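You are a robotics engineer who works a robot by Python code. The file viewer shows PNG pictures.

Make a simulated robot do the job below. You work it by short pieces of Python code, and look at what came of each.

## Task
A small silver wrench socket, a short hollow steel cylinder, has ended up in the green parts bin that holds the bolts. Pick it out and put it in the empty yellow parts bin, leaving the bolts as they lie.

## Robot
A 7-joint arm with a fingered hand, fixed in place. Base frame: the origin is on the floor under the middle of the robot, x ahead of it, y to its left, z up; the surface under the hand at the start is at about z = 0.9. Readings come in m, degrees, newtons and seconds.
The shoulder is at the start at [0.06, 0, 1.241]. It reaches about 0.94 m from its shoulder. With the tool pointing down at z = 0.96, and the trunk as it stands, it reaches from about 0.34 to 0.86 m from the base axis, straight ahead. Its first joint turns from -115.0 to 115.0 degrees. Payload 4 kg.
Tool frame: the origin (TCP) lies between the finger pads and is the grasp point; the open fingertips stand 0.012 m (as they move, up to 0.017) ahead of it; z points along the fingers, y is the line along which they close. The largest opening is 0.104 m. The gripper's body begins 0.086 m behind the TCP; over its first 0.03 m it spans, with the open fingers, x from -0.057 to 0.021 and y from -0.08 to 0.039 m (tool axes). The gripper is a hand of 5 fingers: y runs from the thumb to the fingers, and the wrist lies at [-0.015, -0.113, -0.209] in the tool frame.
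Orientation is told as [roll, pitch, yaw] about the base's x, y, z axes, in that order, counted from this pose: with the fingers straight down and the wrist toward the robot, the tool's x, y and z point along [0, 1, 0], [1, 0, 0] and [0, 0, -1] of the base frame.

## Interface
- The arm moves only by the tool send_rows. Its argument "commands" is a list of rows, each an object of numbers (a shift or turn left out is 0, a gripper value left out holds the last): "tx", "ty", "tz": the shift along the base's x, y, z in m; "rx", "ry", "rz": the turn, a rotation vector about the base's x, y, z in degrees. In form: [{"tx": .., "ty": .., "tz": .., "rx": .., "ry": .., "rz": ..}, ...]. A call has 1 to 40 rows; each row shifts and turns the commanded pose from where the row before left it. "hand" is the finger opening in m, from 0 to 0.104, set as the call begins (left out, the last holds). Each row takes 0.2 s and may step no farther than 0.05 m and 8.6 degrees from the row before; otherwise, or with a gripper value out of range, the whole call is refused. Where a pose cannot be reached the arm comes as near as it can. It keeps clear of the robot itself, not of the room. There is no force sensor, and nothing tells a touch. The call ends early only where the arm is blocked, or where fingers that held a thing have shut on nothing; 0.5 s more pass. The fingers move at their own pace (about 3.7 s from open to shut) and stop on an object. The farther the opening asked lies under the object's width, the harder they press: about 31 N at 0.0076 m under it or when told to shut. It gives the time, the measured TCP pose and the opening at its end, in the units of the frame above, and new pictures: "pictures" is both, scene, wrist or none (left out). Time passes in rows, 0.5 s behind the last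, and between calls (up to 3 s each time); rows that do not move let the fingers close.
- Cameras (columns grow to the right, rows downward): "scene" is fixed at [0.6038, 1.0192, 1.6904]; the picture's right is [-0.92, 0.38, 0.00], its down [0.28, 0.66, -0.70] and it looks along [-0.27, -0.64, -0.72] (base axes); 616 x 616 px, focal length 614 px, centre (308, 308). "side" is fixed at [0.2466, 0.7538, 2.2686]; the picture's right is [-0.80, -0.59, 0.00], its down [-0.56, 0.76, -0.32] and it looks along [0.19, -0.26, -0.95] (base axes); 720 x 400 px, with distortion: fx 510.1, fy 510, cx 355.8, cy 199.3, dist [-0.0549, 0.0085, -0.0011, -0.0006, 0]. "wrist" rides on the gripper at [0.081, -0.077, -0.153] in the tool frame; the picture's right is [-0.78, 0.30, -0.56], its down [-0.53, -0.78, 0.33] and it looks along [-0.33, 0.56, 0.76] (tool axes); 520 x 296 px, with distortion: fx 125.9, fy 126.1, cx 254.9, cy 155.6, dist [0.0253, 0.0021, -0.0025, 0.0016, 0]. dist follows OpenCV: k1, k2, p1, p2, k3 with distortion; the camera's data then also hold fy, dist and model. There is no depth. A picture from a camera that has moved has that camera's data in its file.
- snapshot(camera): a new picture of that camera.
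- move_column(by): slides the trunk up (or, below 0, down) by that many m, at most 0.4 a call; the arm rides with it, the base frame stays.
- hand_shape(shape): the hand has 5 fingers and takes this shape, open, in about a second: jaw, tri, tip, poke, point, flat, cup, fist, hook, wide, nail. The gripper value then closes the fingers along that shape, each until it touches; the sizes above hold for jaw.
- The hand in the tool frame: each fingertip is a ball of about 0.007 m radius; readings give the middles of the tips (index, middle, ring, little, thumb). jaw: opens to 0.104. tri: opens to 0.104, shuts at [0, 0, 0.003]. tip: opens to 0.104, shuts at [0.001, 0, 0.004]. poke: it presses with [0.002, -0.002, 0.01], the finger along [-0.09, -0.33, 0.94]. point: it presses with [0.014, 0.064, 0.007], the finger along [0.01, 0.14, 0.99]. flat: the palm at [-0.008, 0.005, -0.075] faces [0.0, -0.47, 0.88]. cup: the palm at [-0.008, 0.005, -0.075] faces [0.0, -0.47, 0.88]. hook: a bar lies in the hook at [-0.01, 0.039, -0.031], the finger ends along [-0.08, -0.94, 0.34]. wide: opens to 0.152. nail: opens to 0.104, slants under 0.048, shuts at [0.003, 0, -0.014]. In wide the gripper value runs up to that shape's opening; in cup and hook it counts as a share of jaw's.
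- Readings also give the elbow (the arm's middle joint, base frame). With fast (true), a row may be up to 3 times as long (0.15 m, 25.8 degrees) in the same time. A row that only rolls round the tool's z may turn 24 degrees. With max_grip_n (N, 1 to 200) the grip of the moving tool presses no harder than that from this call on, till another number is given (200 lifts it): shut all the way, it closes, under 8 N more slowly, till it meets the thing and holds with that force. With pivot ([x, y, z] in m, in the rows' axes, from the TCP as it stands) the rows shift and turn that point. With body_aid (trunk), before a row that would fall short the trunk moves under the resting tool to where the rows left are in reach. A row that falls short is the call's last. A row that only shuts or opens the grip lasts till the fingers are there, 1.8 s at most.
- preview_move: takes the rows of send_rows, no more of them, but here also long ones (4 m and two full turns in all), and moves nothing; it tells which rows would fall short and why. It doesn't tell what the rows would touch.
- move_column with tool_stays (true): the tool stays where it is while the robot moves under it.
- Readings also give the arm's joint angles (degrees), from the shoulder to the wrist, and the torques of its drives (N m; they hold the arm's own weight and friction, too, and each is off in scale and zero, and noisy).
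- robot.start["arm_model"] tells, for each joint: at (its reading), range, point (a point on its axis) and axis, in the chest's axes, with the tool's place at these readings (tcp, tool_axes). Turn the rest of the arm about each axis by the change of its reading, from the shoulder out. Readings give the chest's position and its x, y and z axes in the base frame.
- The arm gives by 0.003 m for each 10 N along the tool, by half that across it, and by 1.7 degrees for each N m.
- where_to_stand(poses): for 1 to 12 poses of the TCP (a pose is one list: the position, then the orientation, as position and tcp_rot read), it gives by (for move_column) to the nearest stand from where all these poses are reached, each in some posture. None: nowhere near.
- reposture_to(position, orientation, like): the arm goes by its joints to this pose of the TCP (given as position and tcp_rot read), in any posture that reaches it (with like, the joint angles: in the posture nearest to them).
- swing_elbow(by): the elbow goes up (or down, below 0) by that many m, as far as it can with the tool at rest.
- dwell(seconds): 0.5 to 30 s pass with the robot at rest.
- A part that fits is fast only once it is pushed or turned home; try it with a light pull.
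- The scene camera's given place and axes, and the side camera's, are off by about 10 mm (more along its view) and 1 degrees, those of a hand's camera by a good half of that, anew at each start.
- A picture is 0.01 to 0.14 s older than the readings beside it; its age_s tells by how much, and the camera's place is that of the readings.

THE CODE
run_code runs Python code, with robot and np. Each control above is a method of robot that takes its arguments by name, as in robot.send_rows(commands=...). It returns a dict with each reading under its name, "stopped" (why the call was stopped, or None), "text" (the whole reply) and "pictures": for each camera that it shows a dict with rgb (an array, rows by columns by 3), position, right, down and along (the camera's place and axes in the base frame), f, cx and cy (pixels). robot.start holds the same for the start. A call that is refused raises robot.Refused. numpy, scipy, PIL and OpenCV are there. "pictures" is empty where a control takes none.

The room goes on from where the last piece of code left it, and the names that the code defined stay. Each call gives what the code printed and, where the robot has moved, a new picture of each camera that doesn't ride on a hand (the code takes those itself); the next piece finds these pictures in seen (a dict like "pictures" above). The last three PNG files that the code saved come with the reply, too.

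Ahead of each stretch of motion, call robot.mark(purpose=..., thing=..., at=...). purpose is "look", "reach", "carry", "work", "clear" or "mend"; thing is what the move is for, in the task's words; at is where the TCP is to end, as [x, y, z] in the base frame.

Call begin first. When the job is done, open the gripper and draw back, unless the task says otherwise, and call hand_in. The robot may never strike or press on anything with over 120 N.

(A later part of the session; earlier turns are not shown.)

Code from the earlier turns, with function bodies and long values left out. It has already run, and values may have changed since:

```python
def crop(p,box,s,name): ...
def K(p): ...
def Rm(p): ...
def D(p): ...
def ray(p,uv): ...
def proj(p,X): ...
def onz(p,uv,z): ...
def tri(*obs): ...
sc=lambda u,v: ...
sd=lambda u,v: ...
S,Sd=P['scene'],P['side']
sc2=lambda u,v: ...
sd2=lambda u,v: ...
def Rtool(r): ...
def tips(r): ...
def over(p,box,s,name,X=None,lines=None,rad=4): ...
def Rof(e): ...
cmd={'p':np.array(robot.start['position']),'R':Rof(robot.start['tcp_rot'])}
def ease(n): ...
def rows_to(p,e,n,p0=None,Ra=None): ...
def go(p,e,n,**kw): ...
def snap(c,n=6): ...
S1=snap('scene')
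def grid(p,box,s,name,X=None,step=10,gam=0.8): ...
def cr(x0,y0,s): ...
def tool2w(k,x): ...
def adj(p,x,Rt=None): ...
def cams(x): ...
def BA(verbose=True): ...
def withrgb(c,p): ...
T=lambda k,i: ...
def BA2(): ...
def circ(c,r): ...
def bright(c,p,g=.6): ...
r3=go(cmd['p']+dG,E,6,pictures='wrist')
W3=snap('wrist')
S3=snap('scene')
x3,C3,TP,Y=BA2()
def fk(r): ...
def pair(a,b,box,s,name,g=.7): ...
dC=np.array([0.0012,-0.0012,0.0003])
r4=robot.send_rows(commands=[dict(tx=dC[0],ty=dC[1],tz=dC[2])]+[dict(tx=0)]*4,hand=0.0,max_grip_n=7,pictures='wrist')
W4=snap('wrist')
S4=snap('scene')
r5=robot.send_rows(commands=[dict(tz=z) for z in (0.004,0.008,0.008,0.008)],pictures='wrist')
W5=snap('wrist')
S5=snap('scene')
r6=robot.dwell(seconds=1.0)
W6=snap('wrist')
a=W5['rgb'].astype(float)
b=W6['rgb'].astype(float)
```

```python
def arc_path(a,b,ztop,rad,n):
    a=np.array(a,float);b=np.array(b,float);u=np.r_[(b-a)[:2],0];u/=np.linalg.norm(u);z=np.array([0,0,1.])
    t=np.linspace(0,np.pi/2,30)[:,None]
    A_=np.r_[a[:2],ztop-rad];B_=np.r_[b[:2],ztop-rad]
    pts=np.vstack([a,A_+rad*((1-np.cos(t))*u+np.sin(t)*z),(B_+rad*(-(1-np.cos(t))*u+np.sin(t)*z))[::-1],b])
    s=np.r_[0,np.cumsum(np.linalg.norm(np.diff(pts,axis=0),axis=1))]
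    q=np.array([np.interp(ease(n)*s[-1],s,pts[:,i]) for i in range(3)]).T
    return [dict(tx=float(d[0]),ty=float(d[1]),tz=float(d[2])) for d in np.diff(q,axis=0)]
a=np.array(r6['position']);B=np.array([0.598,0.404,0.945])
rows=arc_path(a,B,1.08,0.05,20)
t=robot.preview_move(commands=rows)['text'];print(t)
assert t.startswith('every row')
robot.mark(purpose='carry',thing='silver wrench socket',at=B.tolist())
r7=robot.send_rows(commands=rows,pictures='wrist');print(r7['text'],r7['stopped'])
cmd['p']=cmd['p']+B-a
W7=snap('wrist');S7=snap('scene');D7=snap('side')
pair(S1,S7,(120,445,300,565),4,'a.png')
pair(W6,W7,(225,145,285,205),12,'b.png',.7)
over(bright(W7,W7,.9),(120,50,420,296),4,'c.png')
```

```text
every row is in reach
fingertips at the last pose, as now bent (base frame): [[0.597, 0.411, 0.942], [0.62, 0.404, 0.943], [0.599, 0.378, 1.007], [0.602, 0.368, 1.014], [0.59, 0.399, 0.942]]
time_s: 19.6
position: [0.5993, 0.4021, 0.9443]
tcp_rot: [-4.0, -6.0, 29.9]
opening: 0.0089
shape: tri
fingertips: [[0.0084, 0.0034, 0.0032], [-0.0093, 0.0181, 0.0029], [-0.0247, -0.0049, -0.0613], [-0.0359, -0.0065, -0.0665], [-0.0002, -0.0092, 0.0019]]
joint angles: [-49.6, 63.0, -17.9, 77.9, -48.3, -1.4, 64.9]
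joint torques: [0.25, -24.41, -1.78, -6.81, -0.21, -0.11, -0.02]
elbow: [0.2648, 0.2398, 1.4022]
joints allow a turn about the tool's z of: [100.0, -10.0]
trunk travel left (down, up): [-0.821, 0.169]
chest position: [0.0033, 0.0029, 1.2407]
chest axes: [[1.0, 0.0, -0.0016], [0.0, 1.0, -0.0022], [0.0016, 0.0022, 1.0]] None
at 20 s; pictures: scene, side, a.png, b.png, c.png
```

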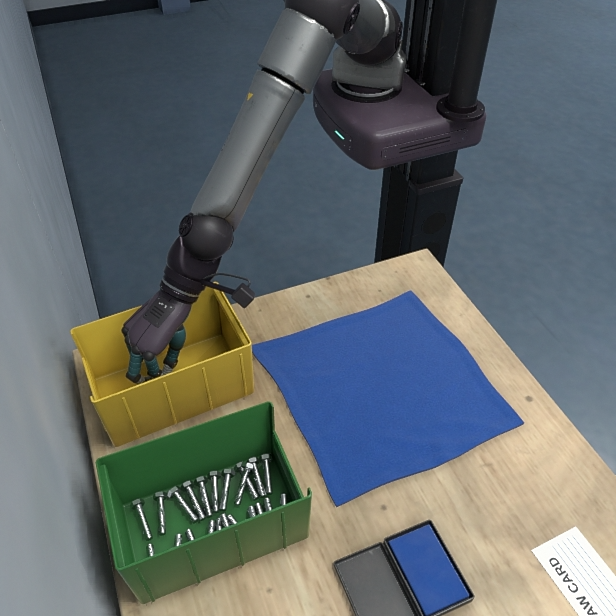

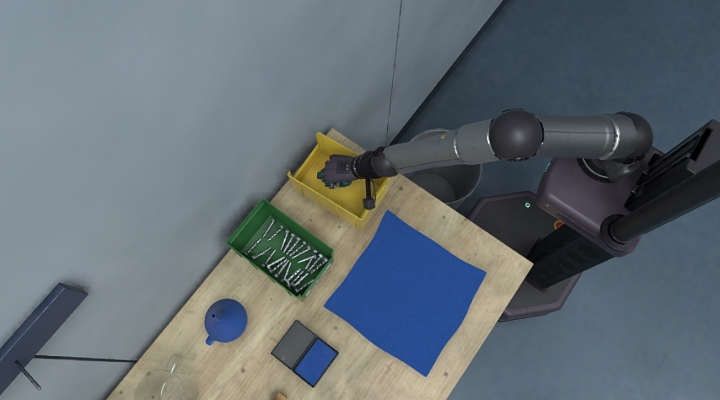

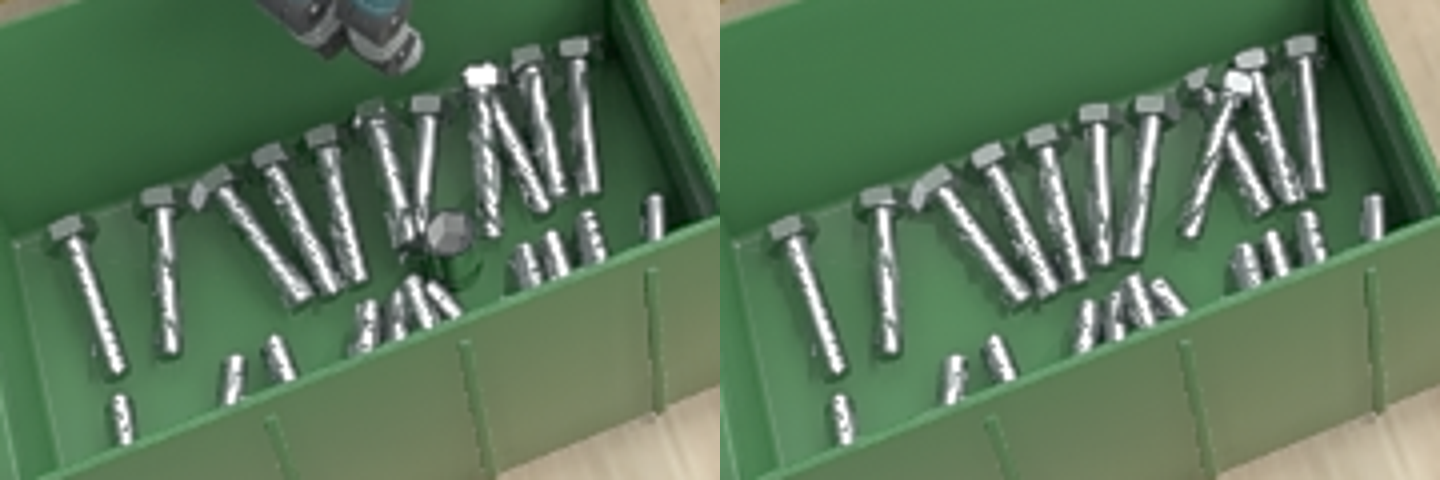

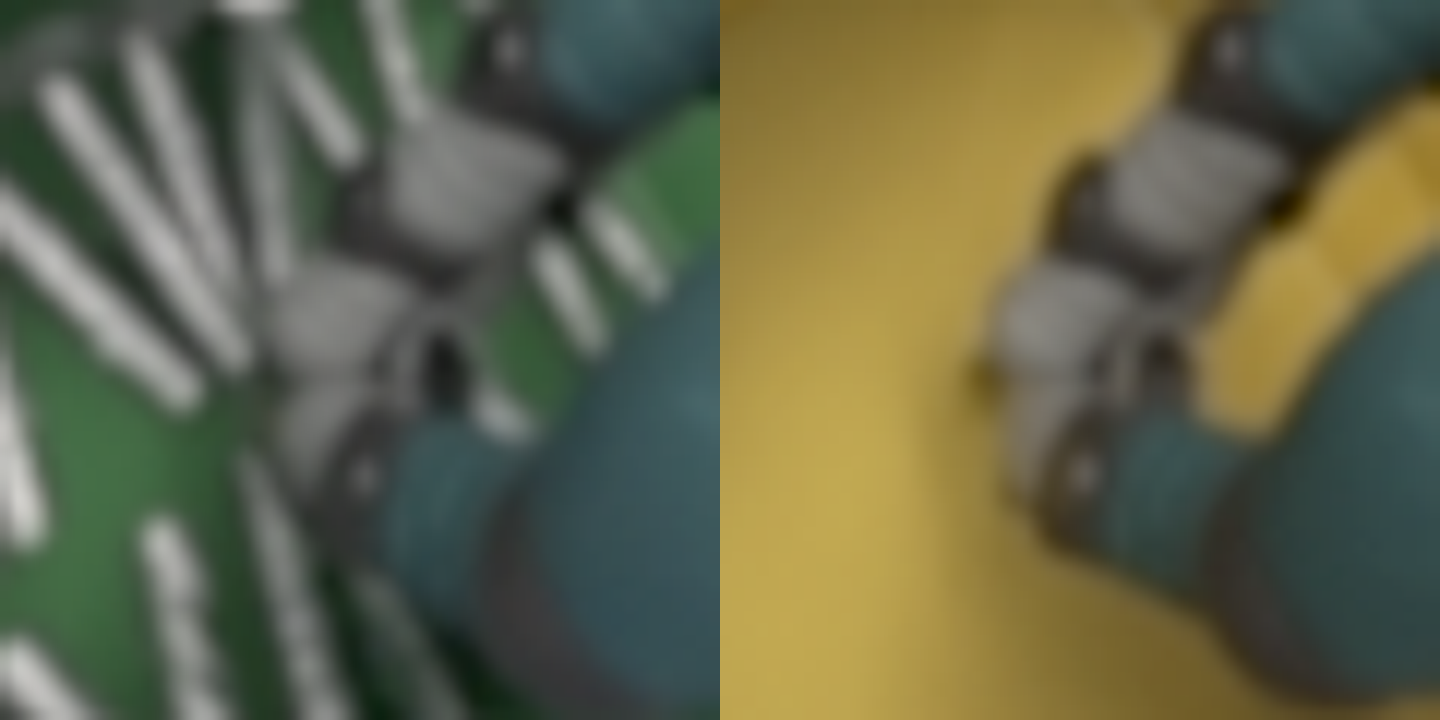

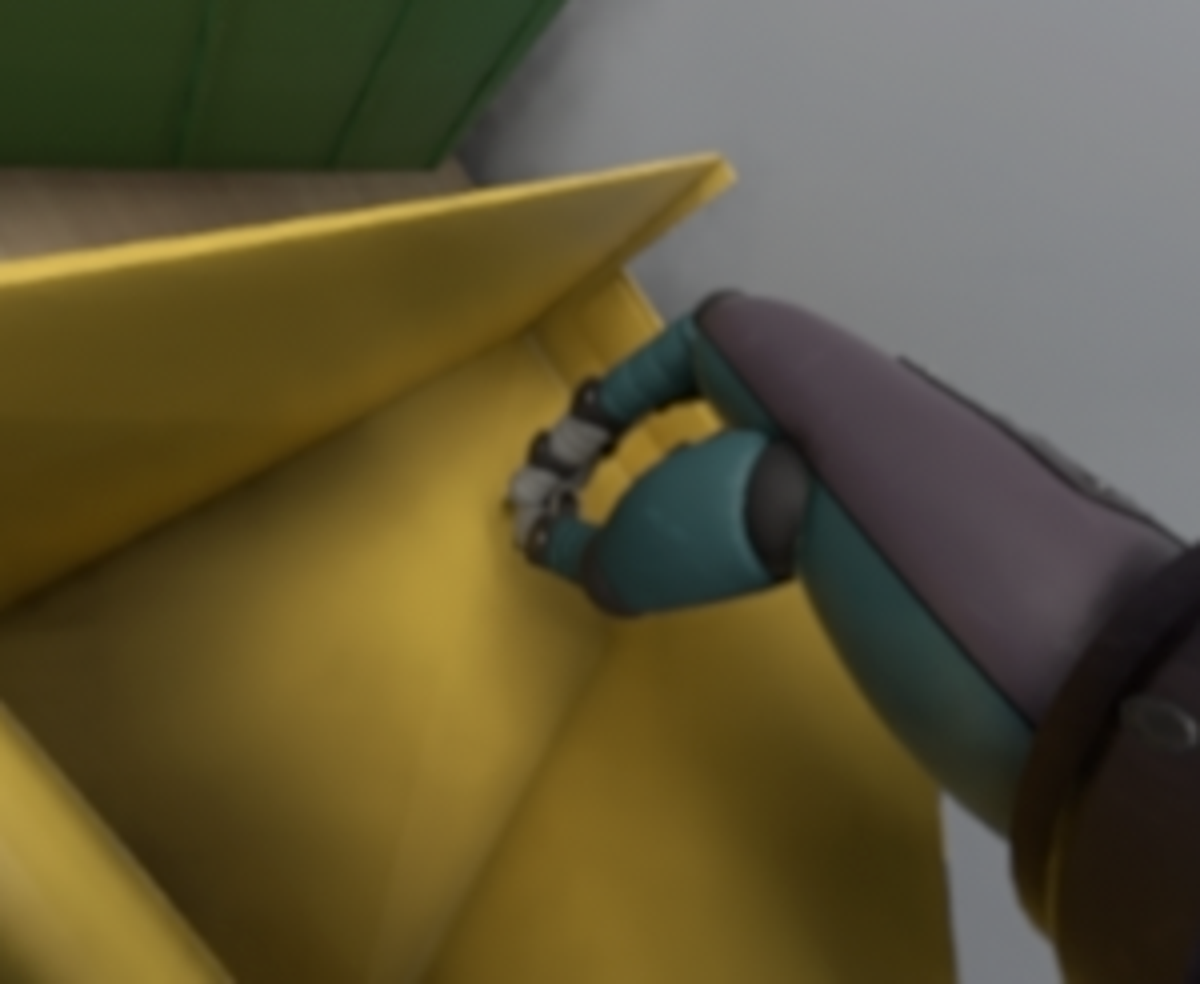

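```python
robot.mark(purpose='carry',thing='silver wrench socket',at=(np.array(r7['position'])+[0,0,-0.0148]).tolist())
r8=robot.send_rows(commands=[dict(tz=z) for z in (-0.005,-0.005,-0.003,-0.0018)],pictures='wrist');print(r8['text'],r8['stopped'])
cmd['p']=cmd['p']+[0,0,-0.0148]
W8=snap('wrist')
pair(W7,W8,(225,145,285,205),12,'b.png',.9)
pair(S1,S7,(225,450,275,510),14,'a.png',.8)
pair(Sd,D7,(285,235,335,280),14,'c.png',.8)
```

```text
time_s: 20.7
position: [0.5979, 0.4015, 0.9295]
tcp_rot: [-4.0, -6.1, 29.9]
opening: 0.009
shape: tri
fingertips: [[0.0084, 0.0034, 0.0032], [-0.0093, 0.0181, 0.0029], [-0.0247, -0.0049, -0.0613], [-0.0359, -0.0065, -0.0665], [-0.0002, -0.0092, 0.0019]]
joint angles: [-51.2, 65.3, -20.5, 77.3, -46.5, -3.2, 65.6]
joint torques: [-0.09, -24.09, -3.68, -5.21, -0.1, -0.18, 0.0]
elbow: [0.2628, 0.2483, 1.3883]
joints allow a turn about the tool's z of: [100.0, -10.0]
trunk travel left (down, up): [-0.821, 0.169]
chest position: [0.0032, 0.0029, 1.2407]
chest axes: [[1.0, 0.0, -0.0015], [0.0, 1.0, -0.0022], [0.0015, 0.0022, 1.0]] None
at 21 s; pictures: scene, side, b.png, a.png, c.png
```

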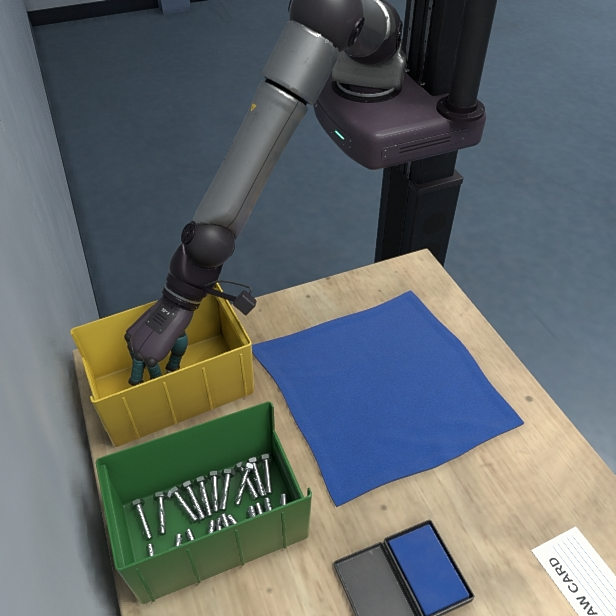

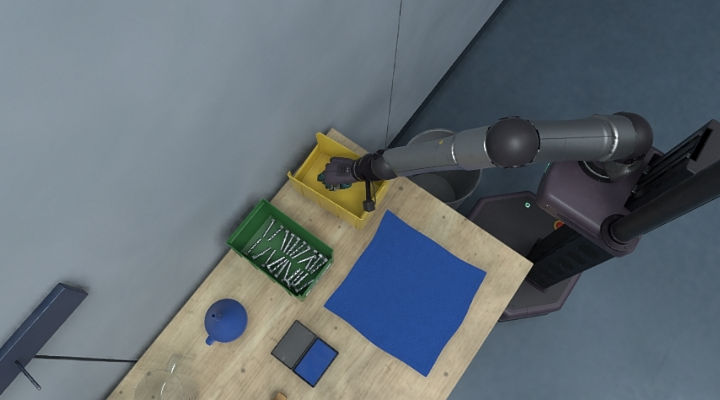

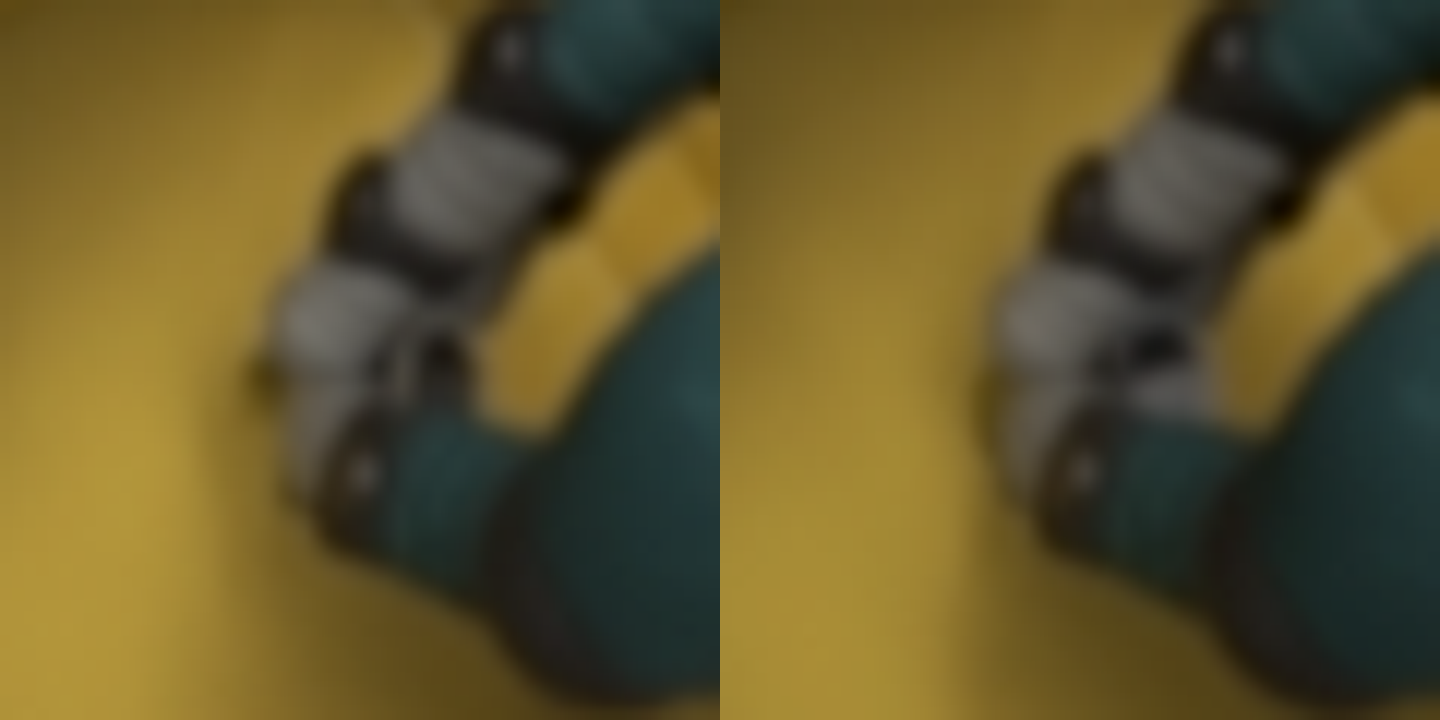

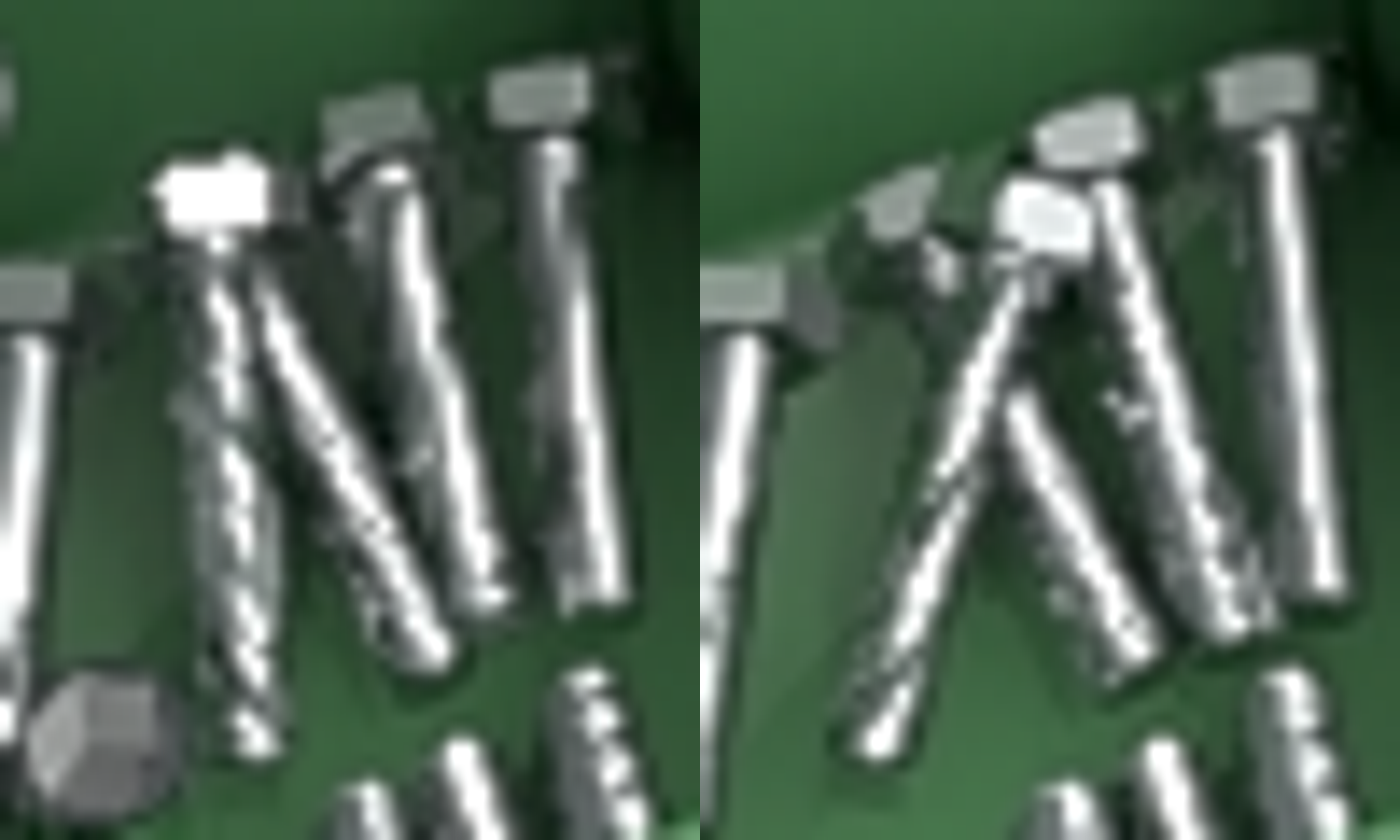

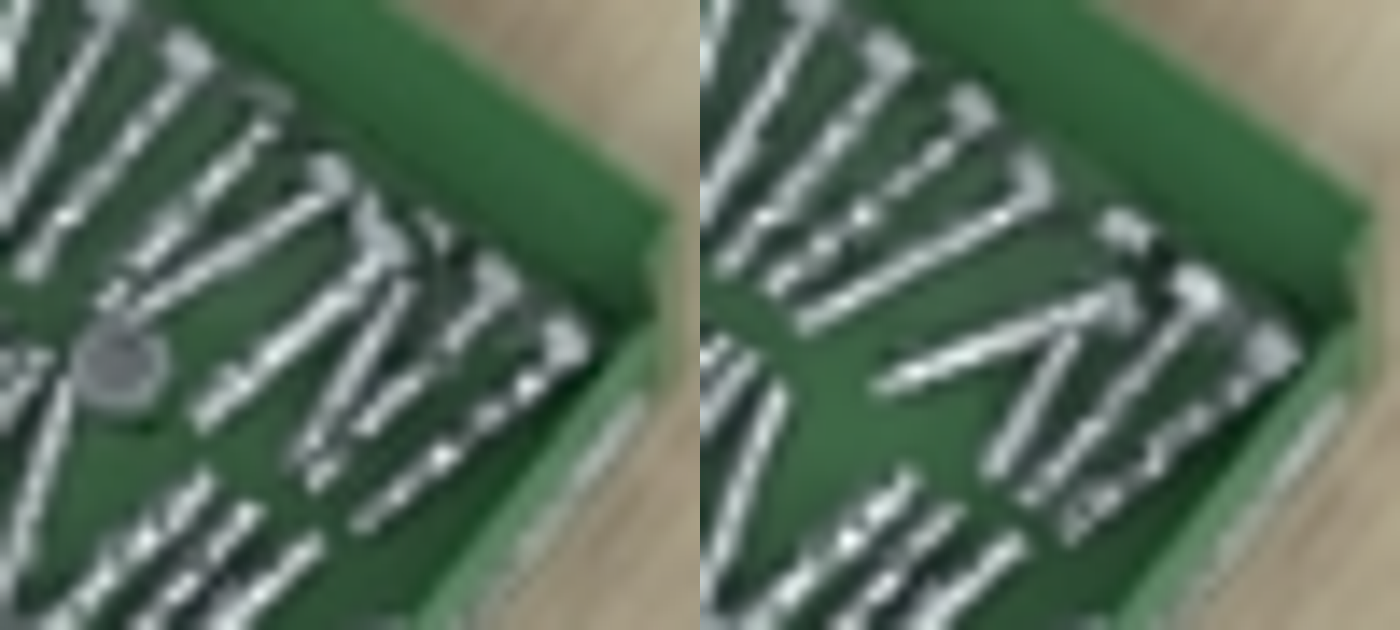

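```python
up=[dict(tz=float(s*0.16),tx=float(-0.05*s2_)) for s,s2_ in zip(np.diff(ease(9)),np.r_[np.zeros(4),np.diff(ease(5))])]
t=robot.preview_move(commands=up)['text'];print(t); assert t.startswith('every row')
robot.mark(purpose='clear',thing='silver wrench socket',at=(np.array(r8['position'])+[-0.05,0,0.16]).tolist())
r9=robot.send_rows(commands=[dict(tx=0)],hand=0.04,pictures='wrist');print(r9['opening'],r9['fingertips'],r9['stopped'])
assert r9['opening']>0.03
r10=robot.send_rows(commands=up,pictures='wrist');print(r10['text'],r10['stopped'])
W10=snap('wrist');S10=snap('scene');D10=snap('side')
pair(r9['pictures']['wrist'],W10,(170,120,310,250),5,'a.png',.9)
pair(Sd,D10,(220,120,400,310),4,'b.png',.9)
pair(S,S10,(60,270,320,616),3,'c.png',.9)
a=cr(225,450,14);b=cr(285,235,14)
h0=tri((C3['S'],a(213,245)),(C3['D'],b(368,268)))[0];t0=tri((C3['S'],a(258,745)),(C3['D'],b(200,420)))[0]
h1=tri((C3['S'],a(325,270)),(C3['D'],b(400,302)))[0];t1=tri((C3['S'],a(176,748)),(C3['D'],b(178,388)))[0]
u0=(h0-t0)/np.linalg.norm(h0-t0);u1=(h1-t1)/np.linalg.norm(h1-t1)
print(h0,t0,h1,t1,'turn',np.degrees(np.arccos(u0@u1)),'head shift',np.linalg.norm(h1-h0),'middle shift',np.linalg.norm(h1+t1-h0-t0)/2)
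```

```text
every row is in reach
fingertips at the last pose, as now bent (base frame): [[0.547, 0.411, 1.087], [0.569, 0.403, 1.089], [0.549, 0.378, 1.153], [0.552, 0.368, 1.158], [0.541, 0.398, 1.087]]
0.0413 [[0.0095, 0.0271, 0.0044], [-0.0093, 0.027, 0.0046], [-0.0241, -0.0082, -0.0558], [-0.0372, -0.0073, -0.0637], [0.0003, -0.0274, 0.0034]] None
time_s: 24.4
position: [0.5491, 0.4005, 1.0891]
tcp_rot: [-4.0, -6.1, 29.9]
opening: 0.0413
shape: tri
fingertips: [[0.0095, 0.0271, 0.0044], [-0.0093, 0.027, 0.0046], [-0.0255, -0.0069, -0.0549], [-0.0364, -0.0082, -0.0614], [0.0003, -0.0274, 0.0034]]
joint angles: [-41.6, 40.2, 0.2, 89.0, -53.1, 14.2, 58.6]
joint torques: [0.06, -22.08, 1.41, -7.25, -0.24, -0.24, -0.02]
elbow: [0.2298, 0.1504, 1.5087]
joints allow a turn about the tool's z of: [130.0, -130.0]
trunk travel left (down, up): [-0.821, 0.169]
chest position: [0.003, 0.0025, 1.2407]
chest axes: [[1.0, 0.0, -0.0013], [0.0, 1.0, -0.0019], [0.0013, 0.0019, 1.0]] None
[0.5323 0.5972 0.937 ] [0.5435 0.6382 0.9162] [0.5233 0.5989 0.9299] [0.5509 0.6358 0.9165] turn 22.31715657578827 head shift 0.011564056686961607 middle shift 0.0034825184366385794
at 24 s; pictures: scene, side, a.png, b.png, c.png
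```

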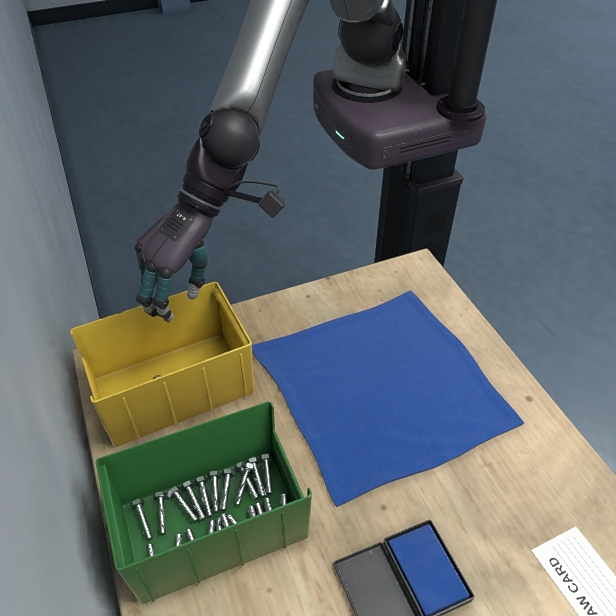

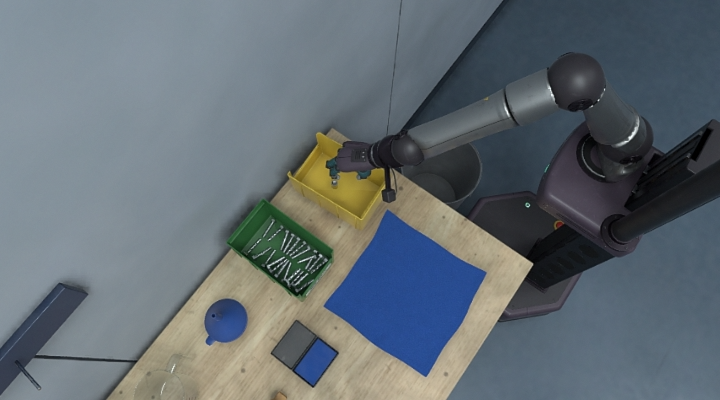

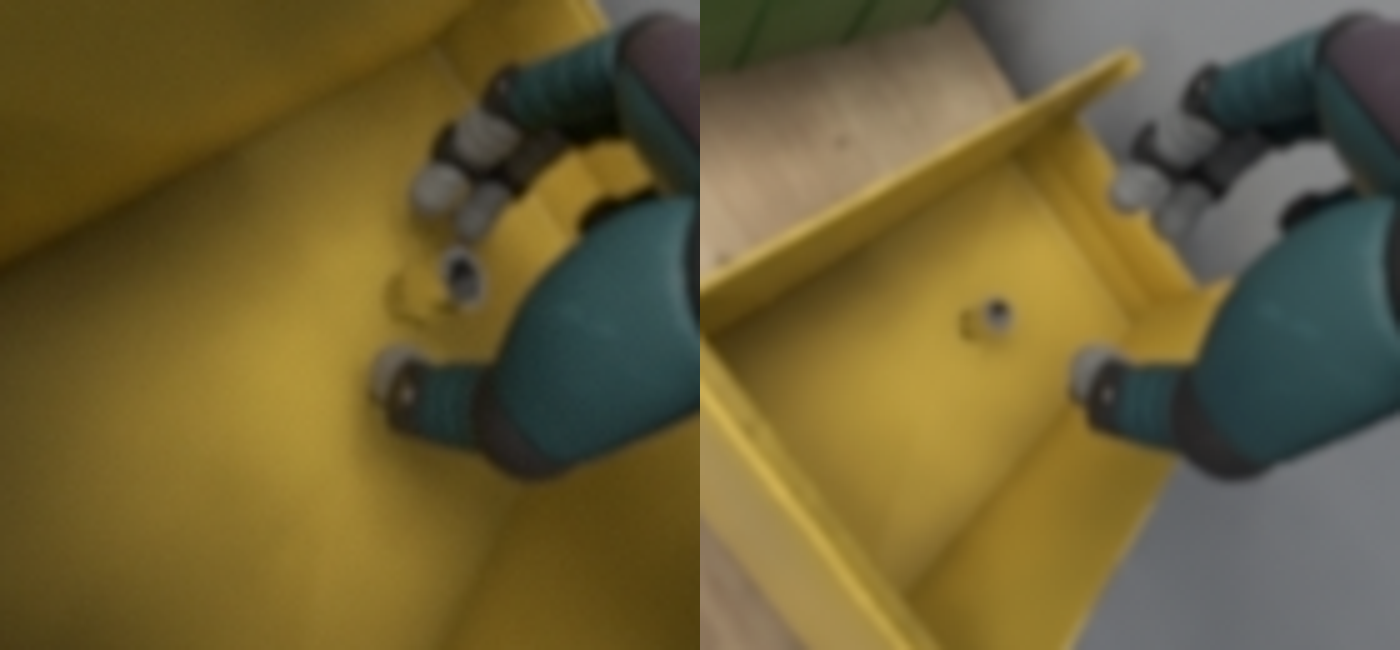

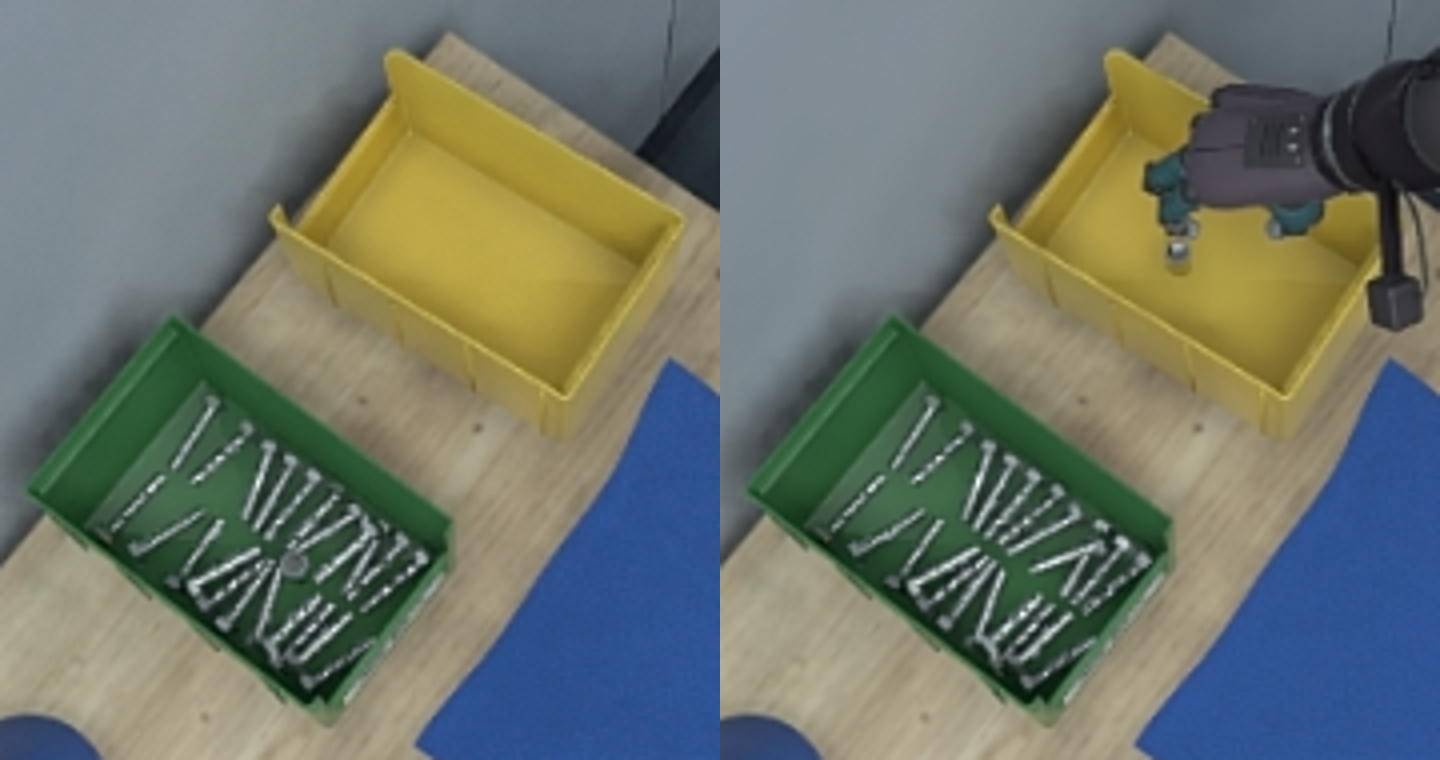

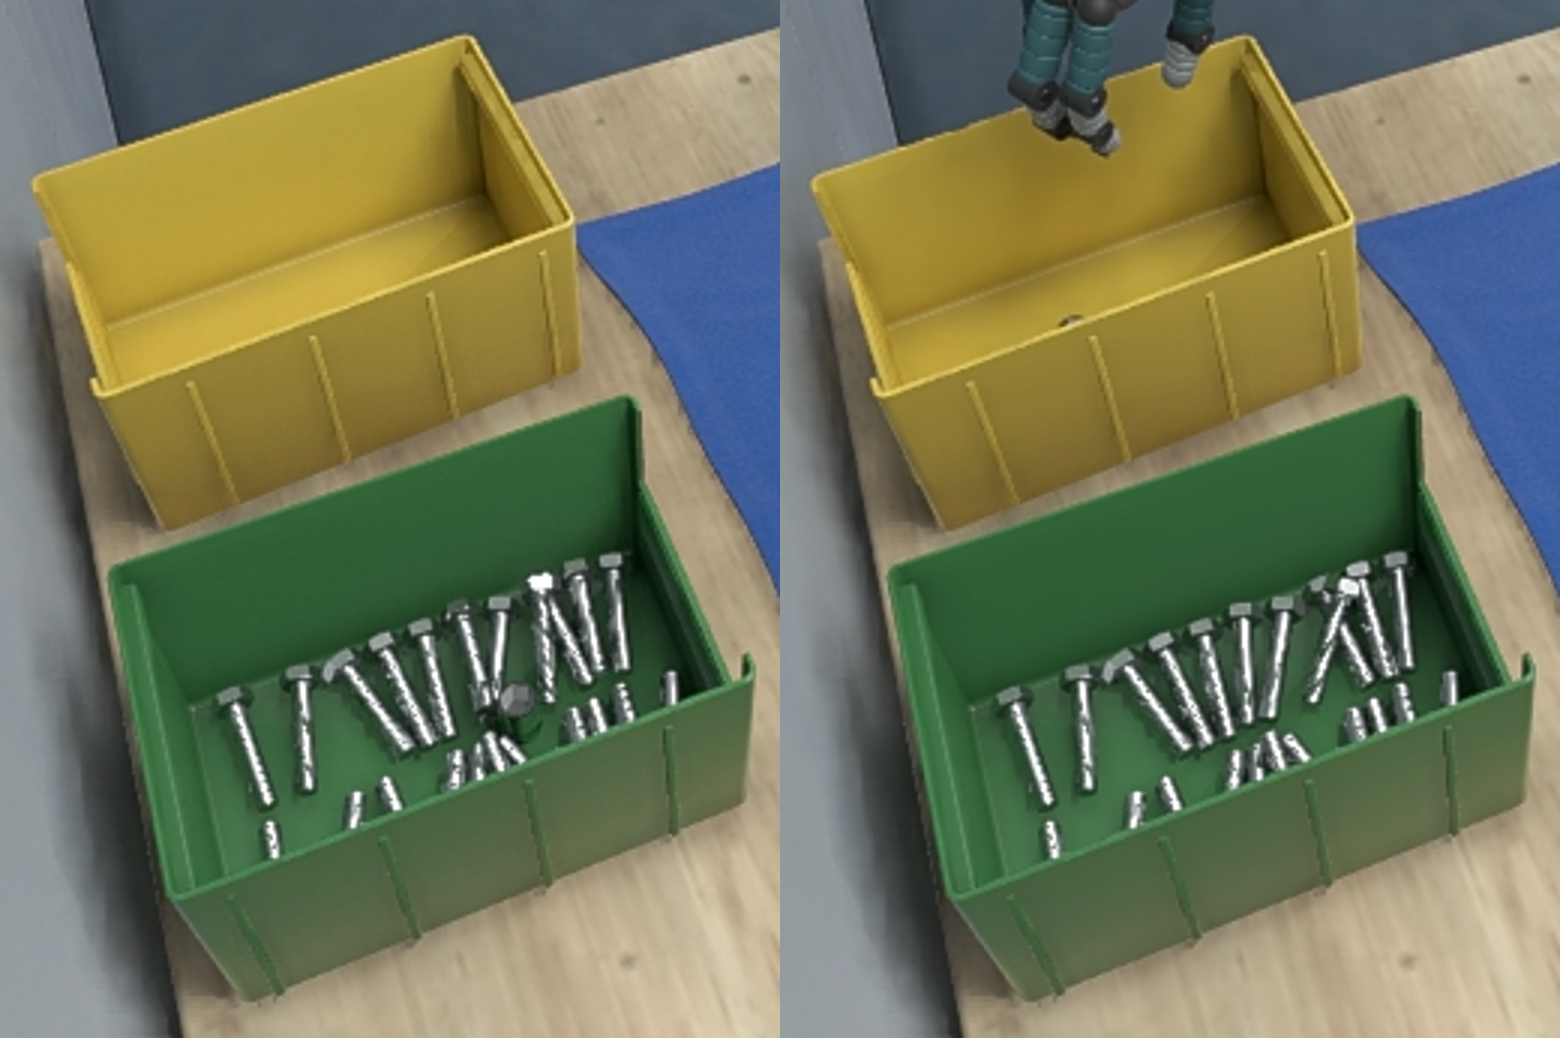

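Request:
hand_in()

```text
Handed in.
```

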